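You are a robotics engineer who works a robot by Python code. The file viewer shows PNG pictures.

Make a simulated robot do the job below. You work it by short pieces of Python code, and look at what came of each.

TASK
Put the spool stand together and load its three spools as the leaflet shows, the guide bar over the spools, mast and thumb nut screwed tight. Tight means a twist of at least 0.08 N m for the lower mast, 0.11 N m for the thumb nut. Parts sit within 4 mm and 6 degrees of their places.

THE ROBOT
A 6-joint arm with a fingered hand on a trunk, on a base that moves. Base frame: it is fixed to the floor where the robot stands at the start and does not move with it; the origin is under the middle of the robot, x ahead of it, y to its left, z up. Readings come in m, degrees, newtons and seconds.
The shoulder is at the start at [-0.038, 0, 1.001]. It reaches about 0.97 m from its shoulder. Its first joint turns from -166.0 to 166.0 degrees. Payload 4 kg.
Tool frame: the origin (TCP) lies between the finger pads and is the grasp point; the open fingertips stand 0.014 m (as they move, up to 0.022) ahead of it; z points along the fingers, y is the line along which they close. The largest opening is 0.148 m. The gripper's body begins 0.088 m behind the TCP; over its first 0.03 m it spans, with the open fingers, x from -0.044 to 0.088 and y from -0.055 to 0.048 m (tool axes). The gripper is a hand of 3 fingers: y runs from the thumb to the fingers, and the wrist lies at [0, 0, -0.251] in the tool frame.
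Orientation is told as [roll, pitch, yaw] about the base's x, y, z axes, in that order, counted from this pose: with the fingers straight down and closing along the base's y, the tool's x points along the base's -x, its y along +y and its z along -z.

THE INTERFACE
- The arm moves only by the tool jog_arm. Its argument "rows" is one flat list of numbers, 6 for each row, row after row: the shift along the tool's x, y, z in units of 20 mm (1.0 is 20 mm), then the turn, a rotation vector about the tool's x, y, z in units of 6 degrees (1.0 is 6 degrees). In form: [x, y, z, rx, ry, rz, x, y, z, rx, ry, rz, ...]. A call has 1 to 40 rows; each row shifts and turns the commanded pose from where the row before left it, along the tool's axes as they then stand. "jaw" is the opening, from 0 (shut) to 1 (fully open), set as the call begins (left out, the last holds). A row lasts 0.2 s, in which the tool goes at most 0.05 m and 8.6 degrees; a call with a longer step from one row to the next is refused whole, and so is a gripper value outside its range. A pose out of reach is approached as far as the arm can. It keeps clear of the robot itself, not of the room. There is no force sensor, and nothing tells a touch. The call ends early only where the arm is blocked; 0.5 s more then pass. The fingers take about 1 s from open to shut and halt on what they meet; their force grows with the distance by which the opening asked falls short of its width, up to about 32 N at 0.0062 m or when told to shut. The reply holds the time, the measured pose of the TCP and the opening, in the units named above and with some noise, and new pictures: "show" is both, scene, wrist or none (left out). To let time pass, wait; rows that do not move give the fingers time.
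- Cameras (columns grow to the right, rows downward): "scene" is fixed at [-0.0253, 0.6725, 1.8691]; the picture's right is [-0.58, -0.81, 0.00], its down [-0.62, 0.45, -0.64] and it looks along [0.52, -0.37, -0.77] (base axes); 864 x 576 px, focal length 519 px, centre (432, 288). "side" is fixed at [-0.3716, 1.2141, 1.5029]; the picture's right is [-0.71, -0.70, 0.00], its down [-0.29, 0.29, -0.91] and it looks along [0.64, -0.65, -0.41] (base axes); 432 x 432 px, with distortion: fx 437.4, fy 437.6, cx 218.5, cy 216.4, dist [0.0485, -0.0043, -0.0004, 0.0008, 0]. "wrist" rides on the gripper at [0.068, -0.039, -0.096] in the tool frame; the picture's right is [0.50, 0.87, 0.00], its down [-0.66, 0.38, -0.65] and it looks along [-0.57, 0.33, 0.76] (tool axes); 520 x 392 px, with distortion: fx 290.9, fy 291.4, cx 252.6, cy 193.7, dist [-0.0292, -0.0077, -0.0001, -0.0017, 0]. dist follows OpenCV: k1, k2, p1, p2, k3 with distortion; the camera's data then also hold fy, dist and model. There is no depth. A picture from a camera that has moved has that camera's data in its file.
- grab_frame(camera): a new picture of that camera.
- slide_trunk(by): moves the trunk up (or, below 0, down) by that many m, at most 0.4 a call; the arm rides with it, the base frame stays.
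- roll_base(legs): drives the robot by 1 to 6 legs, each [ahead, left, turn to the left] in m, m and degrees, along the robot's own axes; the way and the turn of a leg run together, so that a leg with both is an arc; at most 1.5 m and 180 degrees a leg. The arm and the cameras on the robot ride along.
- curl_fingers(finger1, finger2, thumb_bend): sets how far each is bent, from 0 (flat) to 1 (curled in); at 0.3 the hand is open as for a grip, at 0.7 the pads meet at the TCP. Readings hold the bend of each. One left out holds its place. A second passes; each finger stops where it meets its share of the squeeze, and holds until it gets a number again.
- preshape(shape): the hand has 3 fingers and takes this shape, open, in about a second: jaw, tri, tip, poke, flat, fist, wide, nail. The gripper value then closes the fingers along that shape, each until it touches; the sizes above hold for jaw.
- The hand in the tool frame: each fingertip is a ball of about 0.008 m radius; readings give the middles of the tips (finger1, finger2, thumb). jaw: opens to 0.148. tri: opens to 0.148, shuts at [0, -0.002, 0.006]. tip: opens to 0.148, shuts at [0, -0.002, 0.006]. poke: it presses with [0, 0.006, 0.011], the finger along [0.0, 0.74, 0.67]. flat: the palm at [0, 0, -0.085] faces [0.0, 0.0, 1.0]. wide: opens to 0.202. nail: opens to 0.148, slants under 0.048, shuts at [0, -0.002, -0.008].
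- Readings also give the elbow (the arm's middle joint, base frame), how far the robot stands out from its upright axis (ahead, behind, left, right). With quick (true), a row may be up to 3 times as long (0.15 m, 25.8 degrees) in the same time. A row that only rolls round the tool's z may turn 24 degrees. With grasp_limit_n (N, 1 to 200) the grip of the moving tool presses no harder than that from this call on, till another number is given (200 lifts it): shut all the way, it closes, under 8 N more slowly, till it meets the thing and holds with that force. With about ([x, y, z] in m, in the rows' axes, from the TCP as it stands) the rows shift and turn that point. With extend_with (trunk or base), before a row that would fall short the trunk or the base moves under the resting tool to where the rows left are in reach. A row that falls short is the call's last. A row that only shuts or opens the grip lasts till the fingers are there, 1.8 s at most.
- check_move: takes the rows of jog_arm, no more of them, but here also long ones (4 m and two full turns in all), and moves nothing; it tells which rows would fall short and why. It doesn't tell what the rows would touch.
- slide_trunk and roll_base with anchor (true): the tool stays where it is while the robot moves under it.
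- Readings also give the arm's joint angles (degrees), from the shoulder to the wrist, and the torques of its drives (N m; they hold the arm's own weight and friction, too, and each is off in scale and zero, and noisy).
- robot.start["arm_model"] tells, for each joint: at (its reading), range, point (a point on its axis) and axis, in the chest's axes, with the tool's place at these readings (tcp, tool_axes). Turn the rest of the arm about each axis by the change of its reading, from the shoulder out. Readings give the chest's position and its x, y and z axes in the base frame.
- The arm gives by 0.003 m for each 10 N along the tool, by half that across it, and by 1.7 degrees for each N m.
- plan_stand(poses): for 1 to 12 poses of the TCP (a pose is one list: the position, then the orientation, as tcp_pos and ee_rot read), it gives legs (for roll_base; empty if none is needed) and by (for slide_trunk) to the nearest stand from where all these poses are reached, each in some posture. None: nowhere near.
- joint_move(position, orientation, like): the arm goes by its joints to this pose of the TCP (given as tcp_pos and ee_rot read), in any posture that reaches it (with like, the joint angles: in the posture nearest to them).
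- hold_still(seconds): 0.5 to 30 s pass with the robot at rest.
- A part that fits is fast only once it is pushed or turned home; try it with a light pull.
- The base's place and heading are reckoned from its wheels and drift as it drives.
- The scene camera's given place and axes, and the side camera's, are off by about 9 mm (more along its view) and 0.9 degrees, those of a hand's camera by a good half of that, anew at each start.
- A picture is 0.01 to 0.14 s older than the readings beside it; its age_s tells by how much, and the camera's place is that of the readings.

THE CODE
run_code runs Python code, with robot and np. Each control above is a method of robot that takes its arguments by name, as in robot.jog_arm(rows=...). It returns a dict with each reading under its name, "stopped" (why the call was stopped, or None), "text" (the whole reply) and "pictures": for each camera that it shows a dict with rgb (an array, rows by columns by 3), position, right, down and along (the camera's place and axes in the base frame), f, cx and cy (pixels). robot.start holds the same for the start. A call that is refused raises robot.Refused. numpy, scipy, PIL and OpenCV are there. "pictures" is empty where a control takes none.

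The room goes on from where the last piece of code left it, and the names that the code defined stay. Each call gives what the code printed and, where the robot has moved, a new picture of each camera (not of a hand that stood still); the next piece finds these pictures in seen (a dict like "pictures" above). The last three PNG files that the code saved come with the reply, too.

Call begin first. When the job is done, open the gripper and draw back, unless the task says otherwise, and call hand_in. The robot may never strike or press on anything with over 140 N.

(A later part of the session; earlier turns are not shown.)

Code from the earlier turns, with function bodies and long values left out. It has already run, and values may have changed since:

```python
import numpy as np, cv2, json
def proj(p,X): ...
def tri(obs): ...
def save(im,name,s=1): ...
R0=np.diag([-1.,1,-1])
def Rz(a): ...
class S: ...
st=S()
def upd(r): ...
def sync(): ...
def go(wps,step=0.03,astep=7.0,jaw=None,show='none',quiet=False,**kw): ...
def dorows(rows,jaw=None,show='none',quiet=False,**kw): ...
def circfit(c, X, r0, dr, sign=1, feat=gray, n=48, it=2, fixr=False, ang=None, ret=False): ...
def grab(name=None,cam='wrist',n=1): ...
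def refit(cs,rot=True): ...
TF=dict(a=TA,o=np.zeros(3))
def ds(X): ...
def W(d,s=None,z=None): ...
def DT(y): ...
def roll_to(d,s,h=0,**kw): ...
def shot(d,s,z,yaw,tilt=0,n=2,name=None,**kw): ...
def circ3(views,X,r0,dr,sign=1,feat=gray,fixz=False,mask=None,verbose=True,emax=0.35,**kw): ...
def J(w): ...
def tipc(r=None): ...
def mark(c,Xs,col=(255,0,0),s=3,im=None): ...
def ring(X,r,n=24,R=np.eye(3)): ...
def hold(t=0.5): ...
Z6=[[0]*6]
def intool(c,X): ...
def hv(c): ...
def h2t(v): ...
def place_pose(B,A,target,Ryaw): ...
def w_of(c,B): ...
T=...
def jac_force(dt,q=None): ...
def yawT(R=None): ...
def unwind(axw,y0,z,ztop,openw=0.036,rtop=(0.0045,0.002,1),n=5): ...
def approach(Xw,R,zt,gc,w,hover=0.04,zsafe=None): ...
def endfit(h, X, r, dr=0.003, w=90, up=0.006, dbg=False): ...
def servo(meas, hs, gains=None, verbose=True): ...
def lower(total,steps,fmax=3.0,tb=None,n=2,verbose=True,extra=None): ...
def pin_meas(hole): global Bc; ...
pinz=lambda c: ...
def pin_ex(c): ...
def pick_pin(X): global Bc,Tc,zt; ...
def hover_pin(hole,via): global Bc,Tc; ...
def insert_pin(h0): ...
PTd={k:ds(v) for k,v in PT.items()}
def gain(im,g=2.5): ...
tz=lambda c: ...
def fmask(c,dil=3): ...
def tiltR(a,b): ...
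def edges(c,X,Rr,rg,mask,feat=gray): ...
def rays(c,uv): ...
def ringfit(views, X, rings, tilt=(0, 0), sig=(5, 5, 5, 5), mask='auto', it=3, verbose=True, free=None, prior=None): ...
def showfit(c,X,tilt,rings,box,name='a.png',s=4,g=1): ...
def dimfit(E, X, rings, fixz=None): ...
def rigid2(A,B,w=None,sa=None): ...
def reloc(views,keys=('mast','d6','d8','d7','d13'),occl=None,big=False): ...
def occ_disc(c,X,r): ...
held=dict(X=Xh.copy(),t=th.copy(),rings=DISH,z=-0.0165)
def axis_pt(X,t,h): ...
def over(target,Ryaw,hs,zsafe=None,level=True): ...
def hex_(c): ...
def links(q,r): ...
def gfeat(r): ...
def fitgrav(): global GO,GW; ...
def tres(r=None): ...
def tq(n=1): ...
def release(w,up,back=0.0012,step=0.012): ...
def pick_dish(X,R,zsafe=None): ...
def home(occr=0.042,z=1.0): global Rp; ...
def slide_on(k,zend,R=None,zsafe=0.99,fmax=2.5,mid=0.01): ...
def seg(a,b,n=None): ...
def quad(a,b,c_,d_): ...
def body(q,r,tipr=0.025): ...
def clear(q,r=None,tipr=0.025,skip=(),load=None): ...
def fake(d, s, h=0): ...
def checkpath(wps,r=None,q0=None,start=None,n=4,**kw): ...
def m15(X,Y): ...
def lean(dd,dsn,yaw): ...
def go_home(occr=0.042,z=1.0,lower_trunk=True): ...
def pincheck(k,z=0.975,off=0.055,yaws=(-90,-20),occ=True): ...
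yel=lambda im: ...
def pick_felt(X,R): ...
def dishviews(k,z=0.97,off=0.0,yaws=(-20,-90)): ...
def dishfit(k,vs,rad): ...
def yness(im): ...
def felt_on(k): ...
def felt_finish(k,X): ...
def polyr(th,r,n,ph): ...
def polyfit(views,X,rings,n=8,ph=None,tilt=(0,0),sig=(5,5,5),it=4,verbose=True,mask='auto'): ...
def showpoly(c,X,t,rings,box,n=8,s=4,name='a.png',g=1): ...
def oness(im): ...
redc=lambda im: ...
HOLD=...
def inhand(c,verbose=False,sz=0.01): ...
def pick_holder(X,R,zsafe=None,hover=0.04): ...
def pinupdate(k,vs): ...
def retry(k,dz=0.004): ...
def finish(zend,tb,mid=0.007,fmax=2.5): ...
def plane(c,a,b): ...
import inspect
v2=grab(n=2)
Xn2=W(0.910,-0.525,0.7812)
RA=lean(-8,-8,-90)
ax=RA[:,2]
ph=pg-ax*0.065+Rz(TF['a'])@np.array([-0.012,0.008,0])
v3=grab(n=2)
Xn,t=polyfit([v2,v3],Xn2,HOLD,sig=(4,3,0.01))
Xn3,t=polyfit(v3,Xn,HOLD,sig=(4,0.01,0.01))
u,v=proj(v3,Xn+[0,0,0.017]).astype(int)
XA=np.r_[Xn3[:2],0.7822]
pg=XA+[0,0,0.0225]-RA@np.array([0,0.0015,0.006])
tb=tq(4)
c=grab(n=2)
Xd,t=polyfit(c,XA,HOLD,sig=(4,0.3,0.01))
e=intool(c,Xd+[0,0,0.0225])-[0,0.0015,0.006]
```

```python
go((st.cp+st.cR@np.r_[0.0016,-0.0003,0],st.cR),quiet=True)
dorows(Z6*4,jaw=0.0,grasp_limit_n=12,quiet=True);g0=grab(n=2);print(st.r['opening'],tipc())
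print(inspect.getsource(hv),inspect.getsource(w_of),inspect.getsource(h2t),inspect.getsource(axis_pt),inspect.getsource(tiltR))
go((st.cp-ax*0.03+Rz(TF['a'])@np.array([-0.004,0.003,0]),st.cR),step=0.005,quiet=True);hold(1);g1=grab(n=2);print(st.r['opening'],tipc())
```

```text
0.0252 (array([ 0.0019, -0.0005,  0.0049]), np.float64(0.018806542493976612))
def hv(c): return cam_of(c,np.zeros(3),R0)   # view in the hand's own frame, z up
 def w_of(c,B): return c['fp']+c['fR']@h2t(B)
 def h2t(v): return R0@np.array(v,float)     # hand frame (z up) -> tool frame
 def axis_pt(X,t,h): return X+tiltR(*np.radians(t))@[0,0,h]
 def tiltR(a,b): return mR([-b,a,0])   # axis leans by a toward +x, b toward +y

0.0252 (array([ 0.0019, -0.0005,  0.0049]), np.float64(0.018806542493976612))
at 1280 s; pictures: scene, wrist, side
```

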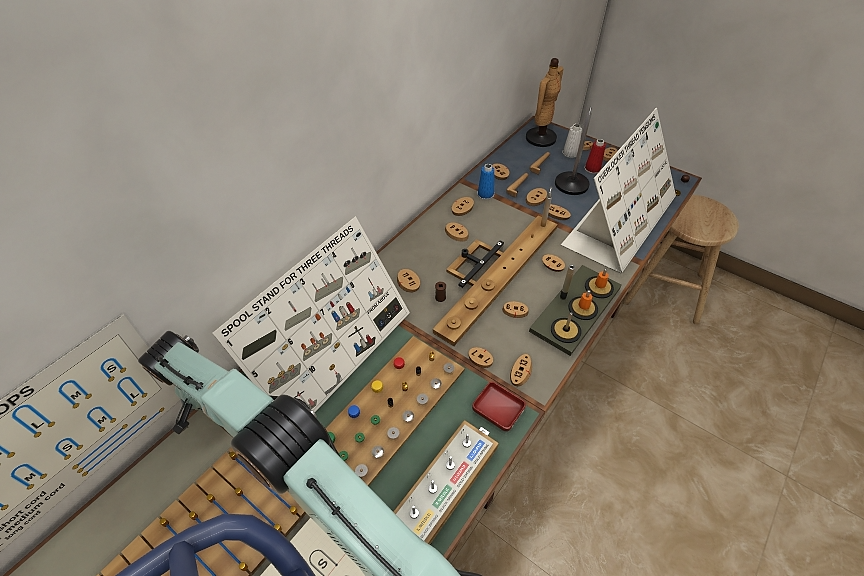

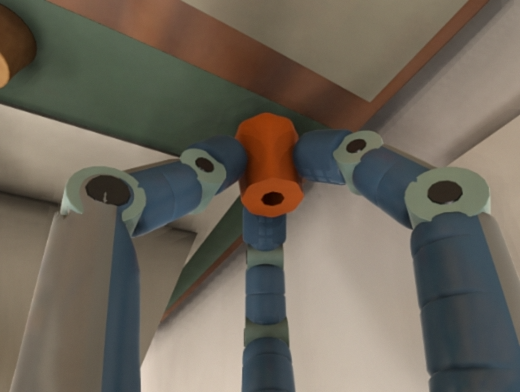

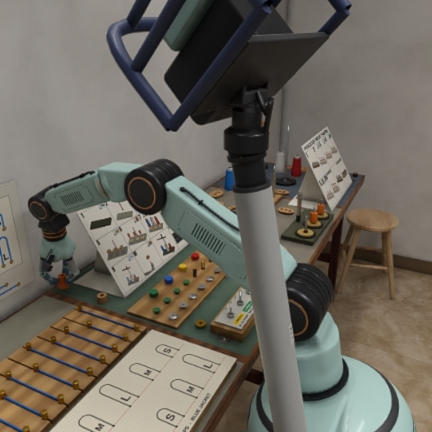

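```python
go([(W(0.84,-0.60,0.89),RA)],step=0.012,quiet=True)
go([(W(0.76,-0.60,0.96),RA),(W(0.60,-0.58,1.03),DT(-90))],step=0.02,quiet=True);hold()
Bh=R0.T@intool(g0,XA);up=R0.T@(g0['fR'].T@[0,0,1]);print(Bh,np.degrees(up[:2]))
held.update(X=Bh.copy(),t=np.degrees(up[:2]),rings=HOLD,z=Bh[2],poly=True)
c=grab(n=2);inhand(c,True,1);inhand(c,True,1);showpoly(hv(c),held['X'],held['t'],HOLD,(90,270,180,360),s=5)
```

```text
[-0.002  -0.0014 -0.0292] [7.9767 8.1445]
pfit [ -4.93  -2.41 -28.4    6.46   8.59  32.62] [(0, 40, -0.0, 0.14), (1, 40, 0.04, 0.11), (2, 14, -0.19, 0.1), (3, 48, 0.0, 0.09)]
pfit [ -4.93  -2.4  -28.4    6.46   8.59  32.6 ] [(0, 40, -0.01, 0.13), (1, 40, 0.04, 0.11), (2, 14, -0.19, 0.1), (3, 48, 0.0, 0.09)]
at 1286 s; pictures: scene, wrist, side, a.png
```

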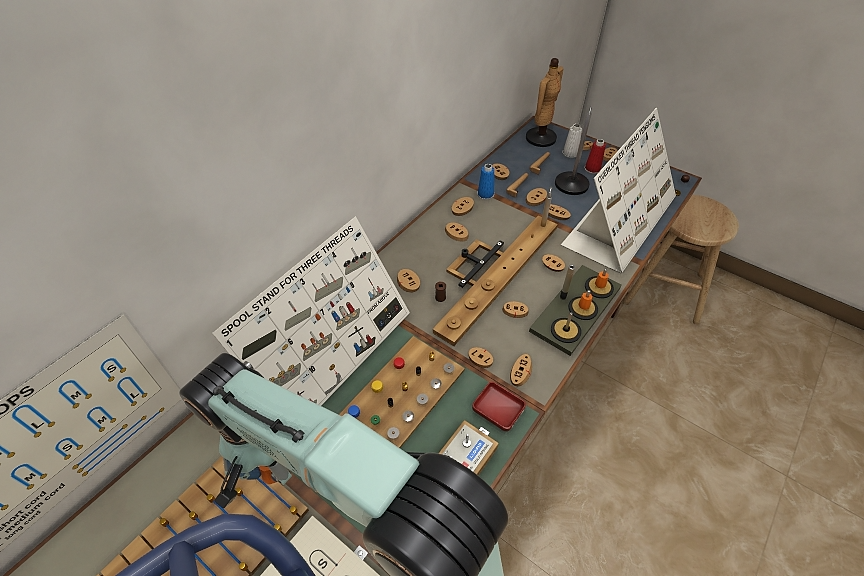

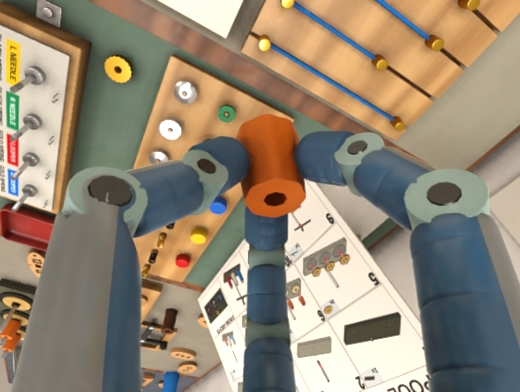

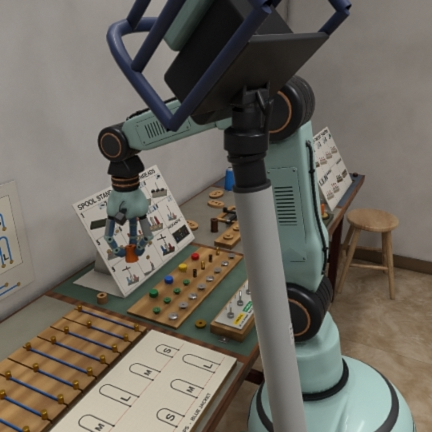

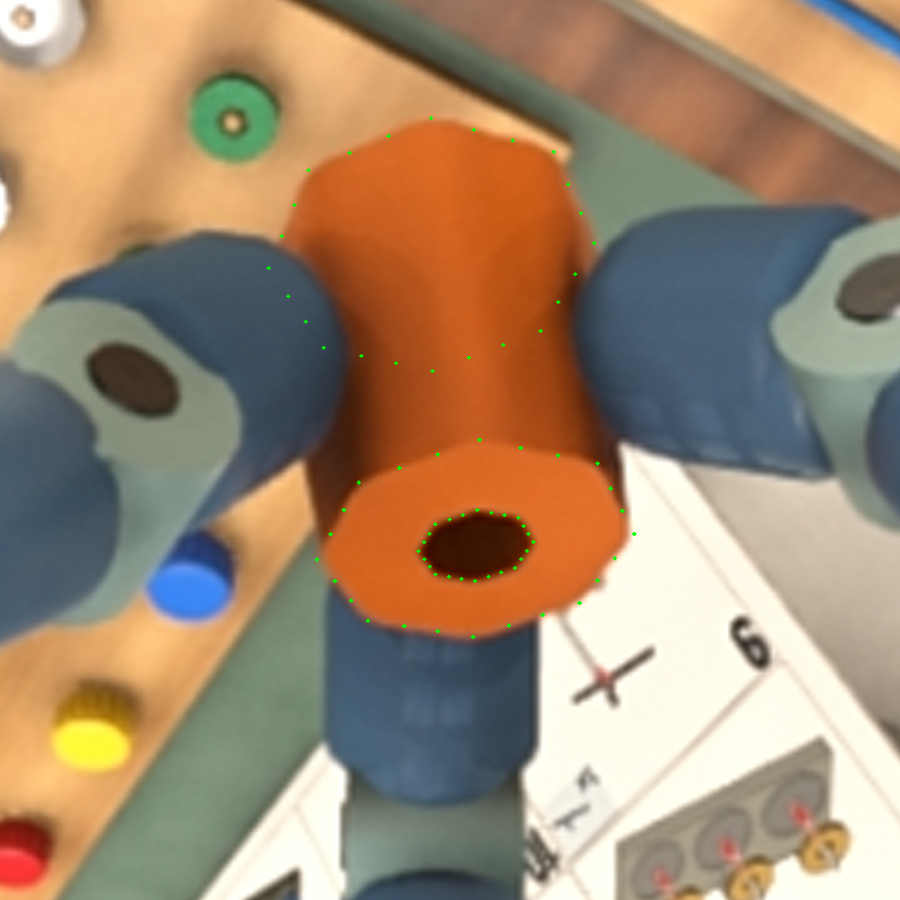

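```python
held['z']=-0.0284
rv=go_home(occr=0.022,lower_trunk=False);Rp=DT(-90)
vs=pincheck('hL',z=0.965,off=0.03)
for c in vs: print(proj(c,W(PTd['hL'])))
```

```text
base (array([ 0.1183, -0.5603]), np.float64(-0.42210684918554264)) None ['robot x, y, heading: [-0.0542, 0.5657, 17.0]', 'stands out: [0.404, 0.316, 0.344, 0.26]']
base (array([0.0944, 0.2156]), np.float64(-0.9221068491855426)) None ['robot x, y, heading: [0.1553, -0.1817, 16.5]', 'stands out: [0.405, 0.316, 0.344, 0.26]']
refit [ 0.2675  0.1354 -0.1206] [-0.0392 -0.0385  0.0994]
reloc [2.82 6.15 0.  ] ['d6', 'd6'] 
reloc [1.23 0.51 0.66] ['d6', 'd8', 'mast', 'mast', 'd6'] [ 0.5  0.7 -0.1 -0.1 -0.3 -0.4  0.1 -0.3 -0.1  0.4]
axis [0.393  0.1461 0.8726] res [-0.  0.] r [4.4 3.8]
top [ 0.17 -0.27  0.  ]
top [ 0.76 -0.33  0.  ]
sides [-1.72 -2.17  0.  ]
[262.8397  49.2277]
[262.0425  45.3225]
at 1304 s; pictures: scene, wrist, side, b.png
```

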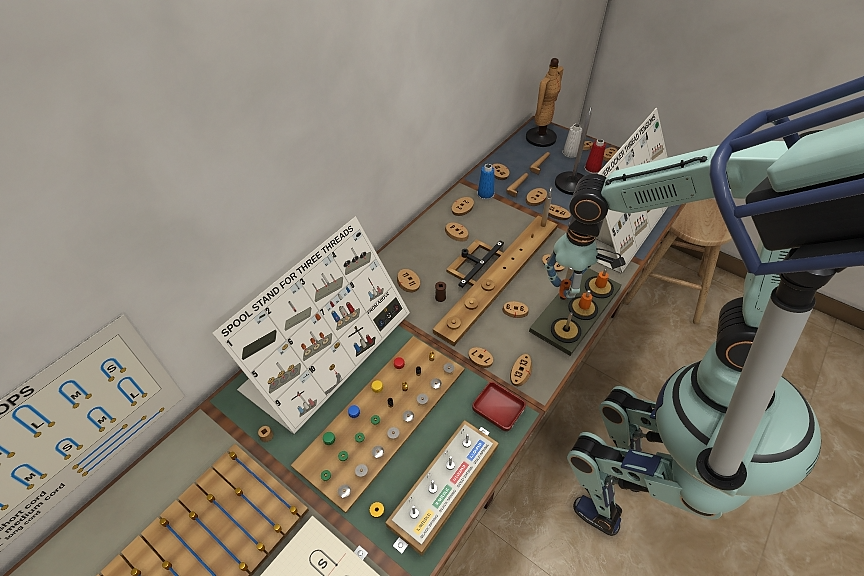

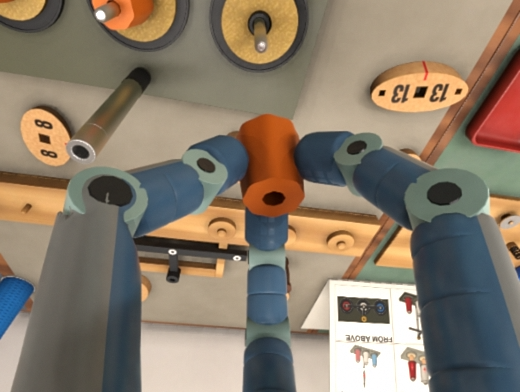

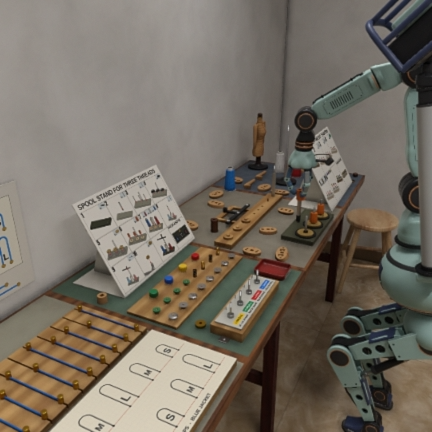

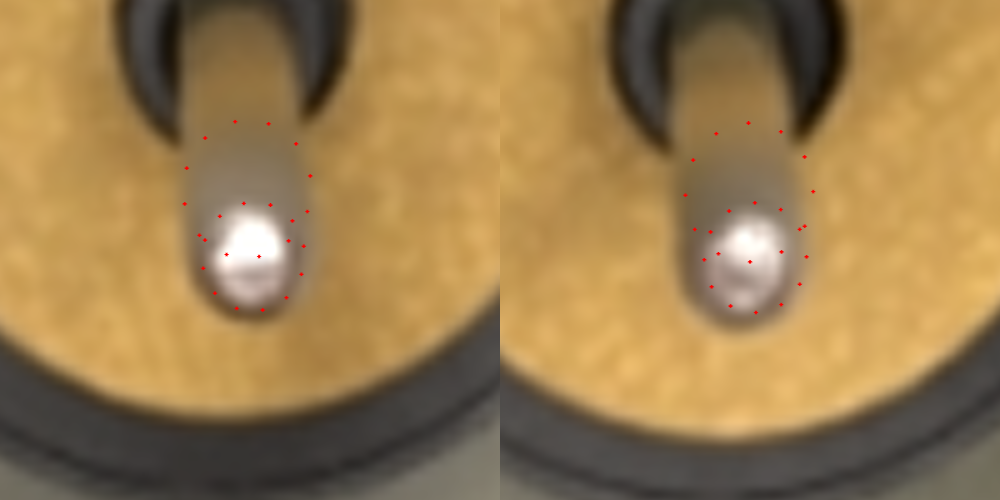

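```python
pinupdate('hL',vs)
p,R=place_pose(held['X'],axis_pt(held['X'],held['t'],0.05),W(PTd['hL']),Rp)
checkpath([(p+[0,0,0.05],R),(p,R),(p-[0,0,0.06],R)],start=(st.cp,st.cR))
```

```text
pin moved [0.35 0.43 0.  ]
[0.394 0.147 0.951] [-22. -13.   0. 130. -18.  49.  31.] [(71, 'finger', 'mast'), (237, 'finger', 'leaf2'), (310, 'finger', 'brown')]
[0.394 0.147 0.901] [-21.  -8.   0. 134. -21.  39.  35.] [(49, 'finger', 'mast'), (232, 'finger', 'leaf2'), (294, 'finger', 'brown')]
[0.394 0.147 0.841] [-21.  -0.   0. 138. -28.  28.  43.] [(45, 'finger', 'mast'), (229, 'finger', 'leaf2'), (280, 'finger', 'brown')]
at 1304 s; pictures: none, as the robot has not moved
```

```python
ok=slide_on('hL',0.8150,zsafe=0.965,mid=0.007);print(ok)
```

```text
pfit [ -4.97  -2.02 -28.4    6.38   6.7  -10.94] [(0, 40, -0.04, 0.34), (1, 40, 0.01, 0.31), (2, 19, -0.2, 0.22), (3, 48, 0.01, 0.06)]
pfit [ -4.88  -2.43 -28.4    6.03   6.98  32.89] [(0, 40, 0.05, 0.23), (1, 40, 0.02, 0.35), (2, 16, -0.08, 0.11), (3, 48, 0.07, 0.1)]
diff [  1.46   0.41 -14.46] | diff [ -1.13  -0.09 -12.07] | diff [-1.08 -0.41 -9.01] | diff [ 0.08 -0.31 -6.51] | final diff [ 0.41 -0.17 -3.91]
2.0/2.3 [ 0.8 -0.8  0.3] z 0.8744[ -5.1  -2.5 -28.2][6.1 6.9]
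 | 4.0/4.2 [ 0.4 -0.7 -0.2] z 0.8727[ -5.2  -2.6 -27.9][6.3 7.9]
 | 6.0/6.6 [ 0.4 -0.6  0.3] z 0.8704[ -5.3  -2.7 -27.9][6.4 7.9]
 | 8.0/8.3 [ 1.1 -0.1 -0.2] z 0.8687[ -5.3  -2.7 -27.9][6.3 7.9]
 | 10.0/10.4 [ 1.1 -0.1 -0.5] z 0.8667[ -5.3  -2.8 -27.8][6.1 7.8]
 | 12.0/11.8 [ 1.2 -1.1 -0.4] z 0.8652[ -5.3  -2.7 -27.9][6.3 7.8]
 | 
6.6/6.8 [ 0.5 -0.5 -0.7] z 0.8584
 | 13.2/15.1 [ 0.7 -0.5 -0.9] z 0.8501
 | 19.8/19.9 [ 0.5 -0.7  0.4] z 0.8453
 | 26.4/27.1 [ 0.5 -0.2 -0.5] z 0.8381
 | 33.0/34.6 [ 0.2 -0.5 -0. ] z 0.8305
 | 39.6/40.4 [-0.1 -1.  -0.6] z 0.8248
 | 46.2/46.8 [ 0.4 -0.9 -0.5] z 0.8184
 | 47.7/48.5 [ 0.2 -1.1 -0.6] z 0.8167
 | 49.2/48.9 [ 0.3 -0.1 -5.7] z 0.8163
 | CONTACT
end 0.8162886042758394 True
True
at 1336 s; pictures: scene, wrist, side
```

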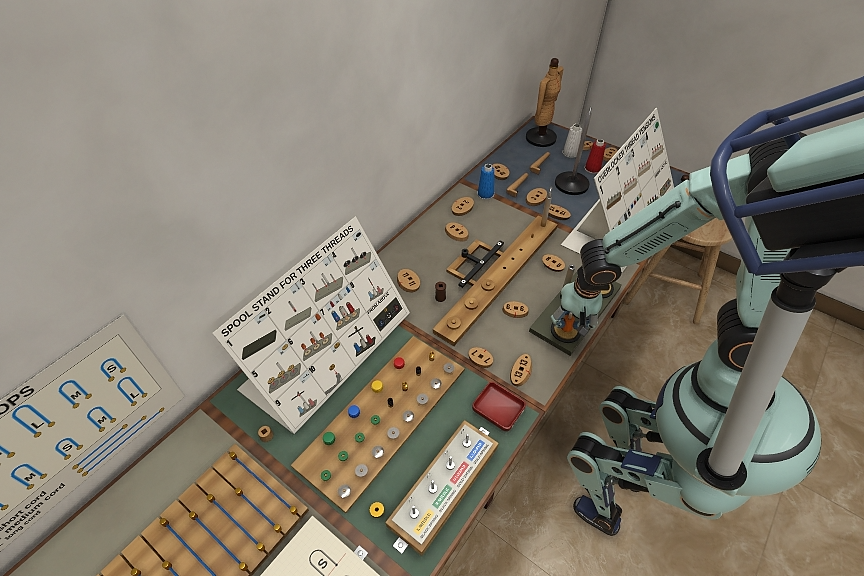

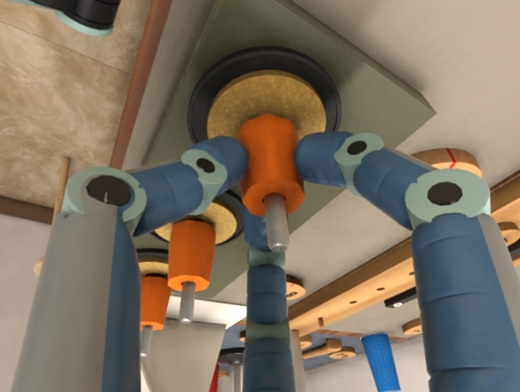

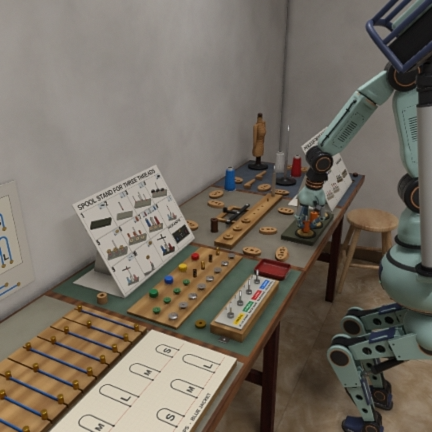

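```python
release(0.044,0.99)
o1=shot(0.44,0.237,1.0,-30);o2=shot(0.43,0.237,0.96,-30)
for k in ('hL','hM','hR'):
    X=W(PTd[k][0],PTd[k][1],0.8155)
    Xf,t=polyfit([o1,o2],X,HOLD[1:],sig=(3,3,0.01));print(k,np.round(ds(Xf),4))
save(cv2.resize(o2['rgb'][::-1,::-1],None,fx=2,fy=2,interpolation=cv2.INTER_CUBIC),'a.png')
```

```text
pfit [425.93 -23.15 823.26  -0.    -0.     5.32] [(0, 19, -0.32, 0.15), (1, 29, 0.8, 0.8), (2, 37, 0.19, 0.73), (0, 40, 0.47, 0.26), (1, 38, -0.05, 0.54), (2, 42, 0.48, 0.54)]
hL [0.395  0.1492 0.8233]
pfit [ 452.9  -107.45  817.05    0.      0.      5.45] [(1, 40, 0.01, 0.45), (2, 20, 0.58, 0.88), (0, 40, -0.04, 0.63), (1, 40, -0.06, 0.21), (2, 48, 0.09, 0.85)]
hM [0.3945 0.2377 0.817 ]
pfit [ 479.4  -192.63  825.24   -0.      0.      8.61] [(0, 16, -0.02, 0.16), (1, 27, 0.28, 0.43), (2, 28, 0.4, 0.55), (0, 40, 0.16, 0.21), (1, 36, -0.0, 0.4), (2, 45, 0.49, 0.67)]
hR [0.3932 0.3269 0.8252]
at 1344 s; pictures: scene, wrist, side, a.png
```

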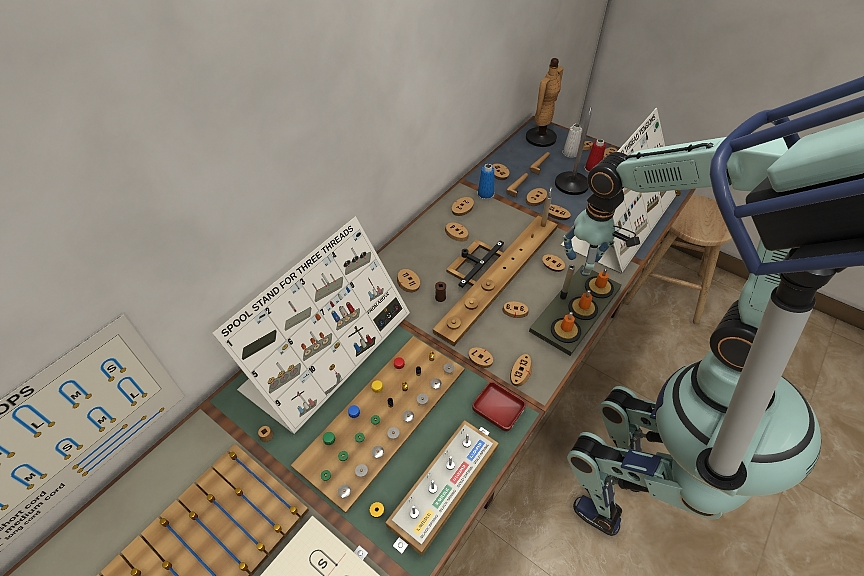

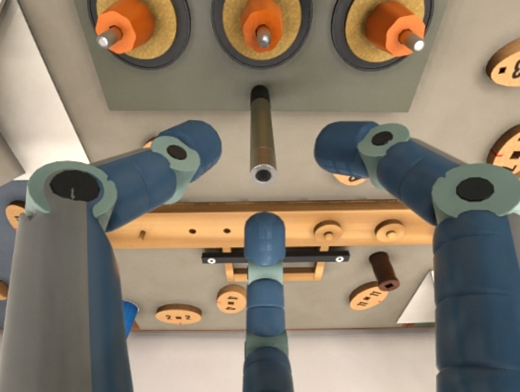

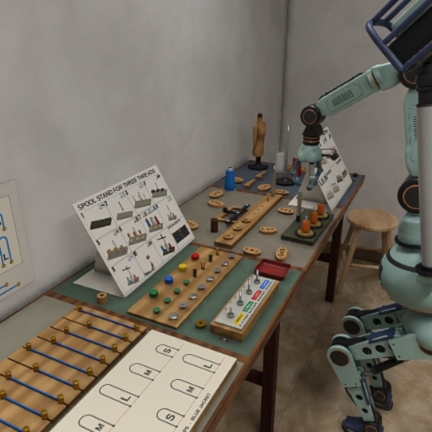

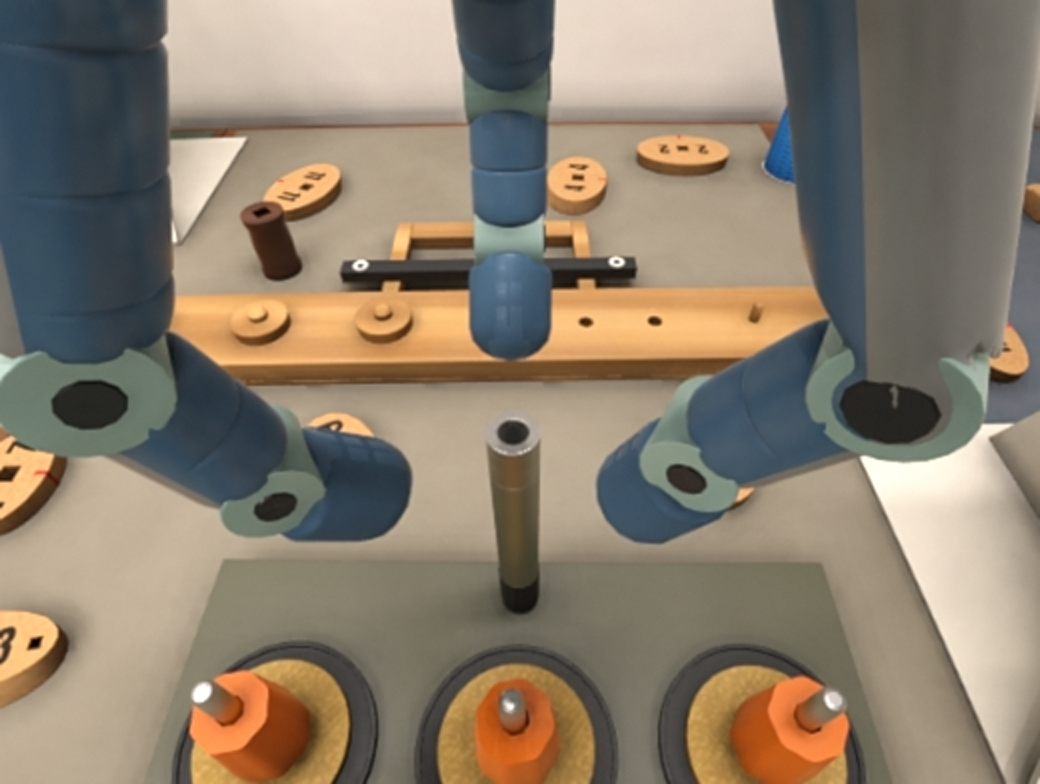

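```python
WALL=0.985
def fake2(d,s,dz=0.16,h=0):
    r=fake(d,s,h);r['chest position']=r['chest position']+[0,0,dz];return r
print(st.r['chest position'],st.r['chest axes'],st.r['trunk travel left (down, up)'])
SP={'blue':(0.876,0.488),'white':(0.770,0.863),'red':(0.663,0.827)}
for k,(d,s) in SP.items():
    for stand in [(0.24,0.56),(0.24,0.66)]:
        r=fake2(*stand)
        for yaw in (-30,-90,-150,30):
            print(k,stand,yaw,end=' ')
            checkpath([(W(d,s,0.868),DT(yaw))],r=r,q0=[0,20,0,80,0,70,-90-yaw],skip=(k,))
```

```text
[0.0933, -0.1999, 1.0056] [[0.9398, 0.2797, -0.1962], [-0.2852, 0.9585, 0.0], [0.1881, 0.056, 0.9806]] [-0.149, 0.168]
blue (0.24, 0.56) -30 [0.876 0.488 0.868] [ -6.  56.   0.  54.  -1.  58. -53.] [(47, 'finger', 'wall'), (112, 'cam', 'umast'), (140, 'upper', 'leaf2')]
blue (0.24, 0.56) -90 [0.876 0.488 0.868] [-6. 56.  0. 54. -1. 58.  7.] [(49, 'wrist', 'wall'), (140, 'upper', 'leaf2'), (166, 'cam', 'umast')]
blue (0.24, 0.56) -150 [0.876 0.488 0.868] [-6. 56.  0. 54. -1. 58. 67.] [(32, 'cam', 'wall'), (140, 'upper', 'leaf2'), (186, 'palm', 'umast')]
blue (0.24, 0.56) 30 [0.876 0.488 0.868] [  -6.   56.    0.   54.   -1.   58. -113.] [(49, 'wrist', 'wall'), (140, 'upper', 'leaf2'), (160, 'cam', 'pole')]
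blue (0.24, 0.66) -30 [0.876 0.488 0.868] [-14.  61.   0.  45.  -3.  63. -44.] [(47, 'finger', 'wall'), (112, 'cam', 'umast'), (121, 'upper', 'leaf2')]
blue (0.24, 0.66) -90 [0.876 0.488 0.868] [-14.  61.   0.  45.  -3.  63.  16.] [(49, 'wrist', 'wall'), (121, 'upper', 'leaf2'), (166, 'cam', 'umast')]
blue (0.24, 0.66) -150 [0.876 0.488 0.868] [-14.  61.   0.  45.  -3.  63.  76.] [(32, 'cam', 'wall'), (121, 'upper', 'leaf2'), (169, 'elbow', 'pole')]
blue (0.24, 0.66) 30 [0.876 0.488 0.868] [ -14.   61.    0.   45.   -3.   63. -104.] [(49, 'wrist', 'wall'), (121, 'upper', 'leaf2'), (160, 'cam', 'pole')]
white (0.24, 0.56) -30 [0.77  0.863 0.868] [ 28.  52.   0.  67.   7.  52. -92.] [(23, 'finger', 'form'), (52, 'finger', 'red'), (63, 'wrist', 'formhead')]
white (0.24, 0.56) -90 [0.77  0.863 0.868] [ 28.  52.   0.  67.   7.  52. -32.] [(34, 'palm', 'form'), (37, 'finger', 'red'), (49, 'cam', 'pole')]
white (0.24, 0.56) -150 [0.77  0.863 0.868] [28. 52.  0. 67.  7. 52. 28.] [(23, 'finger', 'form'), (50, 'cam', 'formarmL'), (52, 'finger', 'red')]
white (0.24, 0.56) 30 [0.77  0.863 0.868] [  28.   52.    0.   67.    7.   52. -152.] [(34, 'palm', 'form'), (37, 'finger', 'red'), (63, 'wrist', 'formhead')]
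white (0.24, 0.66) -30 [0.77  0.863 0.868] [ 20.  45.   0.  80.   5.  45. -83.] [(23, 'finger', 'form'), (52, 'finger', 'red'), (63, 'wrist', 'formhead')]
white (0.24, 0.66) -90 [0.77  0.863 0.868] [ 20.  45.   0.  80.   5.  45. -23.] [(34, 'palm', 'form'), (37, 'finger', 'red'), (49, 'cam', 'pole')]
white (0.24, 0.66) -150 [0.77  0.863 0.868] [20. 45.  0. 80.  5. 45. 37.] [(23, 'finger', 'form'), (50, 'cam', 'formarmL'), (52, 'finger', 'red')]
white (0.24, 0.66) 30 [0.77  0.863 0.868] [  20.   45.    0.   80.    5.   45. -143.] [(34, 'palm', 'form'), (37, 'finger', 'red'), (63, 'wrist', 'formhead')]
red (0.24, 0.56) -30 [0.663 0.827 0.868] [ 30.  38.   0.  98.  10.  35. -98.] [(27, 'cam', 'leaf2'), (37, 'finger', 'white'), (68, 'palm', 'pole')]
red (0.24, 0.56) -90 [0.663 0.827 0.868] [ 30.  38.   0.  98.  10.  35. -38.] [(43, 'cam', 'pole'), (52, 'finger', 'white'), (65, 'finger', 'leaf2')]
red (0.24, 0.56) -150 [0.663 0.827 0.868] [30. 38.  0. 98. 10. 35. 22.] [(18, 'cam', 'pole'), (37, 'finger', 'white'), (69, 'finger', 'polebase')]
red (0.24, 0.56) 30 [0.663 0.827 0.868] [  30.   38.    0.   98.   10.   35. -158.] [(52, 'finger', 'white'), (62, 'finger', 'pole'), (65, 'finger', 'leaf2')]
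red (0.24, 0.66) -30 [0.663 0.827 0.868] [ 20.  33.   0. 107.   8.  29. -87.] [(27, 'cam', 'leaf2'), (37, 'finger', 'white'), (68, 'palm', 'pole')]
red (0.24, 0.66) -90 [0.663 0.827 0.868] [ 20.  33.   0. 107.   8.  29. -27.] [(43, 'cam', 'pole'), (52, 'finger', 'white'), (65, 'finger', 'leaf2')]
red (0.24, 0.66) -150 [0.663 0.827 0.868] [ 20.  33.   0. 107.   8.  29.  33.] [(18, 'cam', 'pole'), (37, 'finger', 'white'), (69, 'finger', 'polebase')]
red (0.24, 0.66) 30 [0.663 0.827 0.868] [  20.   33.    0.  107.    8.   29. -147.] [(52, 'finger', 'white'), (62, 'finger', 'pole'), (65, 'finger', 'leaf2')]
at 1344 s; pictures: none, as the robot has not moved
```

```python
def to_right():
    go((W(0.45,0.21,1.03),DT(-90)),quiet=True)
    r=upd(robot.slide_trunk(by=0.16));sync();print(r['stopped'],r['trunk travel left (down, up)'],np.round(ds(st.p),3))
    assert st.p[2]>1.15
    roll_to(0.12,0.56);roll_to(0.235,0.56);print(np.round(ds(st.p),3))
to_right()
dorows(Z6*4,jaw=J(0.056),quiet=True)
checkpath([(W(0.78,0.52,1.12),DT(-30)),(W(0.80,0.50,0.98),DT(-30)),(W(0.83,0.43,0.98),DT(-90))],start=(st.cp,st.cR))
```

```text
None [-0.309, 0.008] [0.446 0.211 1.19 ]
base (array([0.1219, 0.5567]), np.float64(-0.08181703544469343)) None ['robot x, y, heading: [0.2928, -0.4953, 18.0]', 'stands out: [0.407, 0.26, 0.344, 0.26]']
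base (array([0.2354, 0.56  ]), np.float64(0.41818296455530657)) None ['robot x, y, heading: [0.4017, -0.4632, 18.5]', 'stands out: [0.407, 0.26, 0.345, 0.26]']
[0.593 0.544 1.191]
[0.78 0.52 1.12] [ -4.  25.   0.  82.  -0.  68. -56.] [(137, 'finger', 'leaf2'), (166, 'finger', 'pole'), (221, 'finger', 'umast')]
[0.8  0.5  0.98] [ -6.  38.   0.  85.  -1.  52. -54.] [(79, 'finger', 'blue'), (123, 'finger', 'wall'), (135, 'finger', 'umast')]
[0.83 0.43 0.98] [-12.  44.   0.  73.  -1.  58.  13.] [(74, 'finger', 'blue'), (110, 'wrist', 'wall'), (138, 'finger', 'umast')]
at 1356 s; pictures: scene, wrist, side
```

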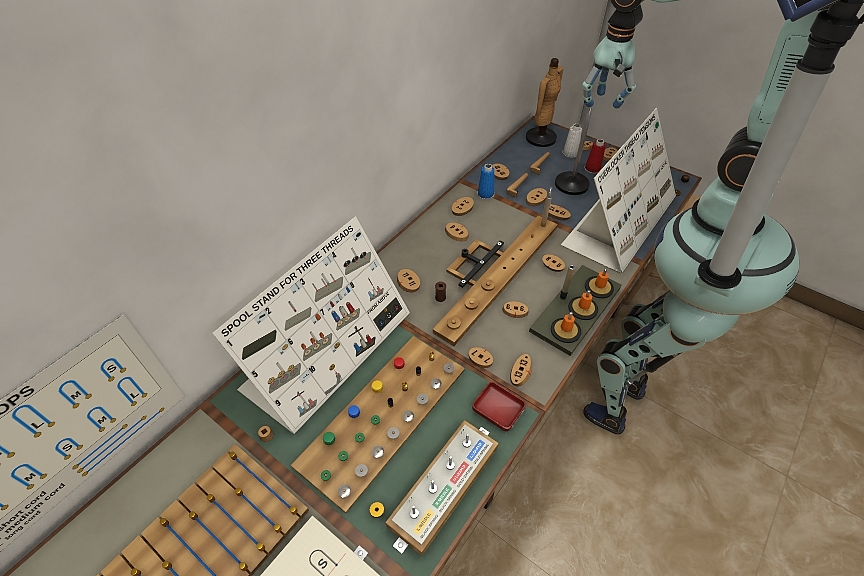

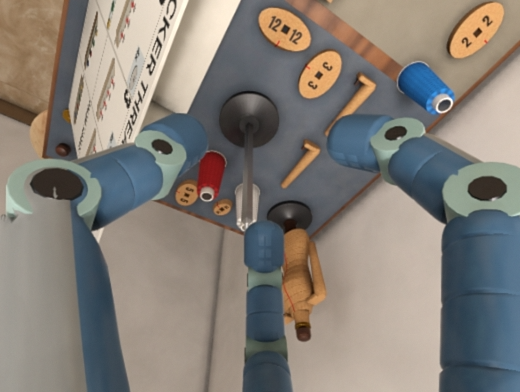

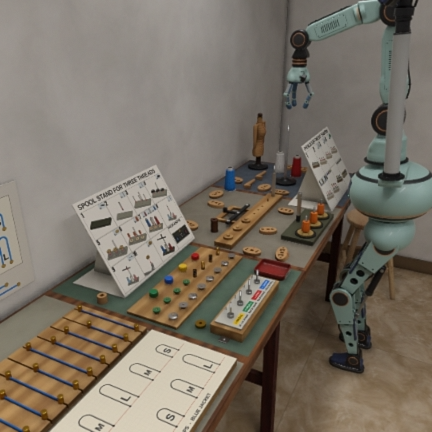

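```python
go((W(0.78,0.52,1.12),DT(-60)),quiet=True)
b1=shot(0.86,0.488,0.97,-30);b2=shot(0.85,0.488,0.92,-30);b3=shot(0.873,0.465,0.93,-90)
refit([b1,b2,b3])
Xb=W(0.876,0.488,0.7812)
ims=[]
for c in (b1,b2,b3):
    u,v=proj(c,Xb+[0,0,0.06]).astype(int);print(u,v)
    u=np.clip(u,60,460);v=np.clip(v,85,307)
    ims.append(mark(c,np.vstack([ring(Xb,0.022,16),ring(Xb+[0,0,0.106],0.008,12)]),s=5)[(v-85)*5:(v+85)*5,(u-60)*5:(u+60)*5])
save(np.hstack(ims),'a.png')
```

```text
refit [ 0.7245 -0.0735 -0.8237] [-0.1064 -0.0376  0.0739]
261 96
262 143
247 128
at 1362 s; pictures: scene, wrist, side, a.png
```

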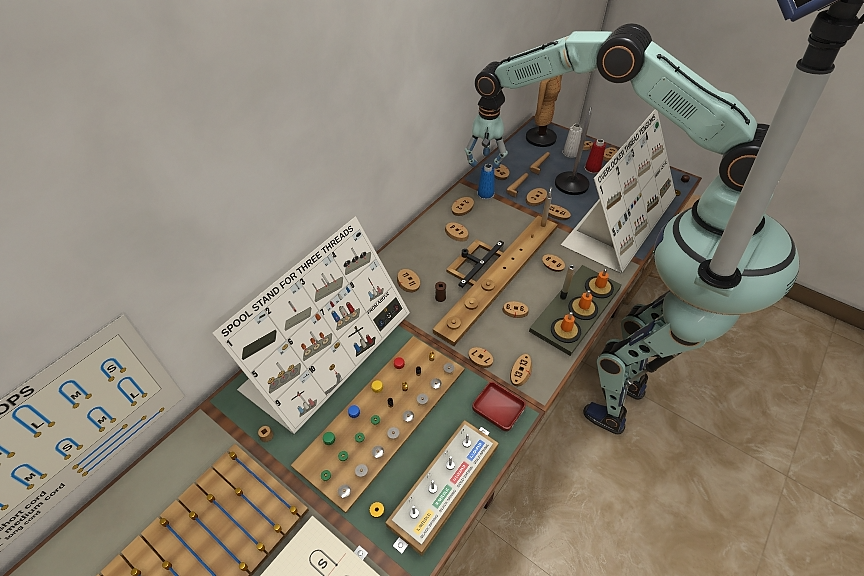

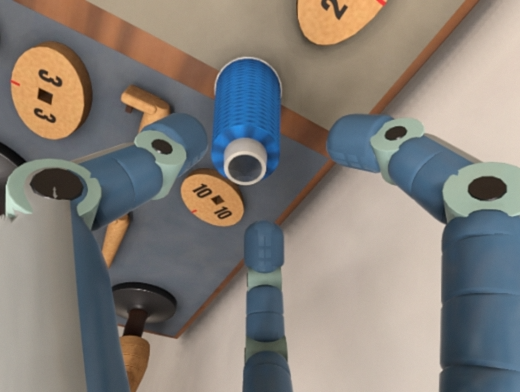

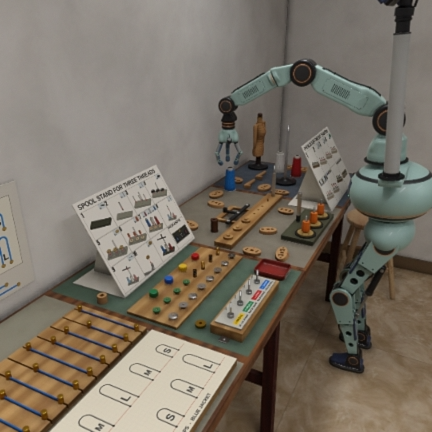

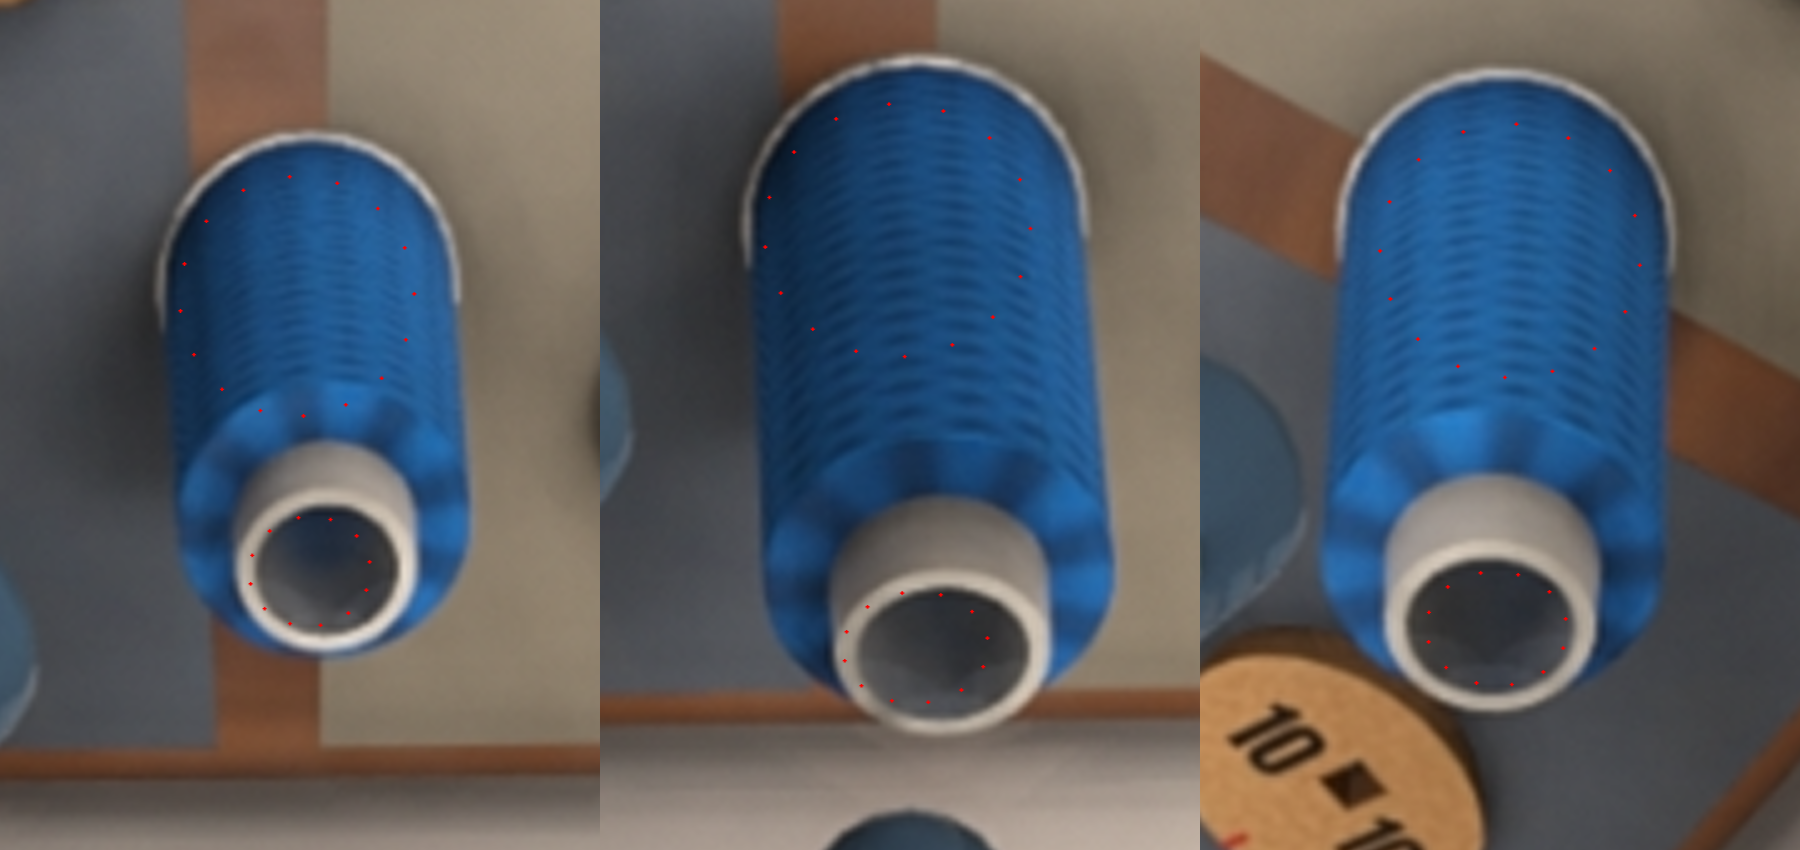

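```python
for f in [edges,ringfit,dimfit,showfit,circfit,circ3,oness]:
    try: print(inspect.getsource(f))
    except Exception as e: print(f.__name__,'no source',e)
T=tri([b1,b2,b3],[(261-60+327/5,96-85+569/5),(262-60+(943-600)/5,143-85+653/5),(247-60+(1490-1200)/5,128-85+626/5)]);print(T)
```

```text
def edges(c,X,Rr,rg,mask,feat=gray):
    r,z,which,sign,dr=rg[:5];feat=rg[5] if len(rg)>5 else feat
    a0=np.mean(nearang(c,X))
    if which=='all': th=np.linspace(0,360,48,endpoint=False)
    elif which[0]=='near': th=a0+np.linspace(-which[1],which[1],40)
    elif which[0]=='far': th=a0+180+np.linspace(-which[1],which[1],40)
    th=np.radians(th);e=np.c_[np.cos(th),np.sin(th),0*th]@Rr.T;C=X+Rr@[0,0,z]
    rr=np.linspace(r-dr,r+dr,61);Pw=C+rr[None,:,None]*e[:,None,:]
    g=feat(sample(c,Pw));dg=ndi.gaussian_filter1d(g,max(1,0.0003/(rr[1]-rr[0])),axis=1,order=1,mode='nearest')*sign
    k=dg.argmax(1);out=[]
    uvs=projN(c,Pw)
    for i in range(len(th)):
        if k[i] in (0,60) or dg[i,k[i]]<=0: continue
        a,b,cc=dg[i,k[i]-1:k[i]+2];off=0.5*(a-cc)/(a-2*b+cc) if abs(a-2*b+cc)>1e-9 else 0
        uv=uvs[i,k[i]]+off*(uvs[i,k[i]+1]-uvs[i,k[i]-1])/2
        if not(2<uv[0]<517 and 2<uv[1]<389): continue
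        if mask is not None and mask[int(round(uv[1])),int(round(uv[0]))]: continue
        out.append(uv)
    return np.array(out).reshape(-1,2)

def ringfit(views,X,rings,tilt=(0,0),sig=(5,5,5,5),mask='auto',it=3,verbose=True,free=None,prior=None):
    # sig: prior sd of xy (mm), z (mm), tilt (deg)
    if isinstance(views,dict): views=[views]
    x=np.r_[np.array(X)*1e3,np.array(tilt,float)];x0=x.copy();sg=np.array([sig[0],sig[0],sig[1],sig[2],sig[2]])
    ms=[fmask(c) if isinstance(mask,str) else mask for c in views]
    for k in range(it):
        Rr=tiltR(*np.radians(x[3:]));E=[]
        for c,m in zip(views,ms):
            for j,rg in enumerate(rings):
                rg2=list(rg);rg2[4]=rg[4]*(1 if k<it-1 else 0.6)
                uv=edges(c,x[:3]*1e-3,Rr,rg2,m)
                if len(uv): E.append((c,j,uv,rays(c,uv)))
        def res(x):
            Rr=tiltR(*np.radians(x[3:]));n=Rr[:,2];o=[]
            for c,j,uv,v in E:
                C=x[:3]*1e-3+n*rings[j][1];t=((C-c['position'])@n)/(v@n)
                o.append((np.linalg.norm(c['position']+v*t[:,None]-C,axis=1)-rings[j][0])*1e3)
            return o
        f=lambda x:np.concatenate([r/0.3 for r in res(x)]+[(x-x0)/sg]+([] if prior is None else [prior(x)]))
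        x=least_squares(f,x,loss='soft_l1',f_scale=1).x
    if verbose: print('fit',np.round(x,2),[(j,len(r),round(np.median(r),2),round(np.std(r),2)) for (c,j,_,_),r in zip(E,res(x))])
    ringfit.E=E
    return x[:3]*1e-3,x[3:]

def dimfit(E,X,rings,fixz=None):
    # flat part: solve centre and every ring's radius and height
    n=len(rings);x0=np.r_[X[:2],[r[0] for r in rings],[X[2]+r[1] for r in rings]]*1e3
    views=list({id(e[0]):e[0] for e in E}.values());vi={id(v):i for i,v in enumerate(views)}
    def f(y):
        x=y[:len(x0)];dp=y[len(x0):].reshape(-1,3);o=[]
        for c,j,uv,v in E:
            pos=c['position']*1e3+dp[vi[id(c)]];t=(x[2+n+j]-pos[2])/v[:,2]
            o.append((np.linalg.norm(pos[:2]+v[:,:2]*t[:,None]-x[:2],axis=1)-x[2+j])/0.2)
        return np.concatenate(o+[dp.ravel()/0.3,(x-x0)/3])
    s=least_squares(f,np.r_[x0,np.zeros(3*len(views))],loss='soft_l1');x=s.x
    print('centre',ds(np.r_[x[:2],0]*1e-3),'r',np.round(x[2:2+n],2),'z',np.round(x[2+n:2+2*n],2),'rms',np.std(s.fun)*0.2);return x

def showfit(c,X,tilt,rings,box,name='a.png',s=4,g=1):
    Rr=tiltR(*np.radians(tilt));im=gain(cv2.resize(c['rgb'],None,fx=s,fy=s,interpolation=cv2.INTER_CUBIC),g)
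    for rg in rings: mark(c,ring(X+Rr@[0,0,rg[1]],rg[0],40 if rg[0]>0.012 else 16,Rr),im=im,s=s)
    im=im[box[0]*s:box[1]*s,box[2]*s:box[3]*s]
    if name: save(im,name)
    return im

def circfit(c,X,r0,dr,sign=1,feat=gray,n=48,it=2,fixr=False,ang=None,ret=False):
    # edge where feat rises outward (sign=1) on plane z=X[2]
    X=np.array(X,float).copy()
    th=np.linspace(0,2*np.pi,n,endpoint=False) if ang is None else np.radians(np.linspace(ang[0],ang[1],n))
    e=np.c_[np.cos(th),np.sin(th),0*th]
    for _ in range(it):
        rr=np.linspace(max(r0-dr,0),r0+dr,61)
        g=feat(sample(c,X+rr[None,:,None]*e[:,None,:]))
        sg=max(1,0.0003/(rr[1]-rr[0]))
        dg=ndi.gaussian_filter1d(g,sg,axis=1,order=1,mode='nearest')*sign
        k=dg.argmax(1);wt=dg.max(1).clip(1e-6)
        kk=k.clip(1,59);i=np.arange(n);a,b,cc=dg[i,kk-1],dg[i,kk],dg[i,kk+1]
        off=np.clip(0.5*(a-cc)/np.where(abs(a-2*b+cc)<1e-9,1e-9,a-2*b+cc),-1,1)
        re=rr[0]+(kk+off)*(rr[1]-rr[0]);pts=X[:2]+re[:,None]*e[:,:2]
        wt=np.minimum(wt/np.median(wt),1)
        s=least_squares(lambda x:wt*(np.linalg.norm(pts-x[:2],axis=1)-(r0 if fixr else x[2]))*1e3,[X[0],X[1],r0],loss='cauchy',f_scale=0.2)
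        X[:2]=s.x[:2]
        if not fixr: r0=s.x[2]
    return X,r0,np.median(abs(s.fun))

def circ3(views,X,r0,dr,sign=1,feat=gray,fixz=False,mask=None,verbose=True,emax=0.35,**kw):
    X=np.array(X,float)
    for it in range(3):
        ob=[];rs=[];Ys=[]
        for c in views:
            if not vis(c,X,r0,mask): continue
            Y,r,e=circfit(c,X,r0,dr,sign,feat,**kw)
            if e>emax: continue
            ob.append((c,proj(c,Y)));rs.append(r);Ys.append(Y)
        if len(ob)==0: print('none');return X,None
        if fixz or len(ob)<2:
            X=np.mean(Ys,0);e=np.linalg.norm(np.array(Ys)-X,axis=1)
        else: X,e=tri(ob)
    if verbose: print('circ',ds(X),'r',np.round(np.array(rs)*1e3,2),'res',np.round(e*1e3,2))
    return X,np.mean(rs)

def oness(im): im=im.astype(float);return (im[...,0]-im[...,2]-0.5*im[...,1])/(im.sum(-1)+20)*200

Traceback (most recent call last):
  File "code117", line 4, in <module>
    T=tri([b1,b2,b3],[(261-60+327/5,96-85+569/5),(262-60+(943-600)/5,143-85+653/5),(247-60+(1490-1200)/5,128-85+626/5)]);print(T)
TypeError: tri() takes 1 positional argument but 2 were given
at 1362 s; pictures: none, as the robot has not moved
```

```python
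T,e=tri(list(zip([b1,b2,b3],np.array([(261-60+327/5,96-85+569/5),(262-60+(943-600)/5,143-85+653/5),(247-60+(1490-1200)/5,128-85+626/5)]))));print(ds(T),e)
H=T[2]-0.7812
SPL=[(0.0278,0.001,('near',75),-1,0.003),(0.0098,H,'all',1,0.0015),(0.0119,H,('far',80),-1,0.0015)]
X,t=ringfit([b1,b2,b3],np.r_[T[:2],0.7812],SPL,sig=(5,0.5,0.01))
x=dimfit(ringfit.E,X,SPL)
save(np.hstack([showfit(c,X,t,SPL+[(0.0195,H-0.012)],(20,220,200,330),None,s=4) for c in (b1,b2,b3)]),'a.png')
```

```text
[0.8739 0.4853 0.891 ] [0.0003 0.0004 0.0003]
fit [ 985.65 -194.29  780.87    0.      0.  ] [(1, 8, np.float64(-0.24), np.float64(0.17)), (2, 1, np.float64(-0.13), np.float64(0.0)), (1, 45, np.float64(-0.41), np.float64(0.2)), (2, 28, np.float64(-0.32), np.float64(0.24)), (1, 29, np.float64(-0.49), np.float64(0.17)), (2, 21, np.float64(0.11), np.float64(0.08))]
centre [0.8739 0.4856 0.    ] r [27.8   9.43 11.76] z [781.87 890.92 890.73] rms 0.0725055194271951
at 1362 s; pictures: a.png
```

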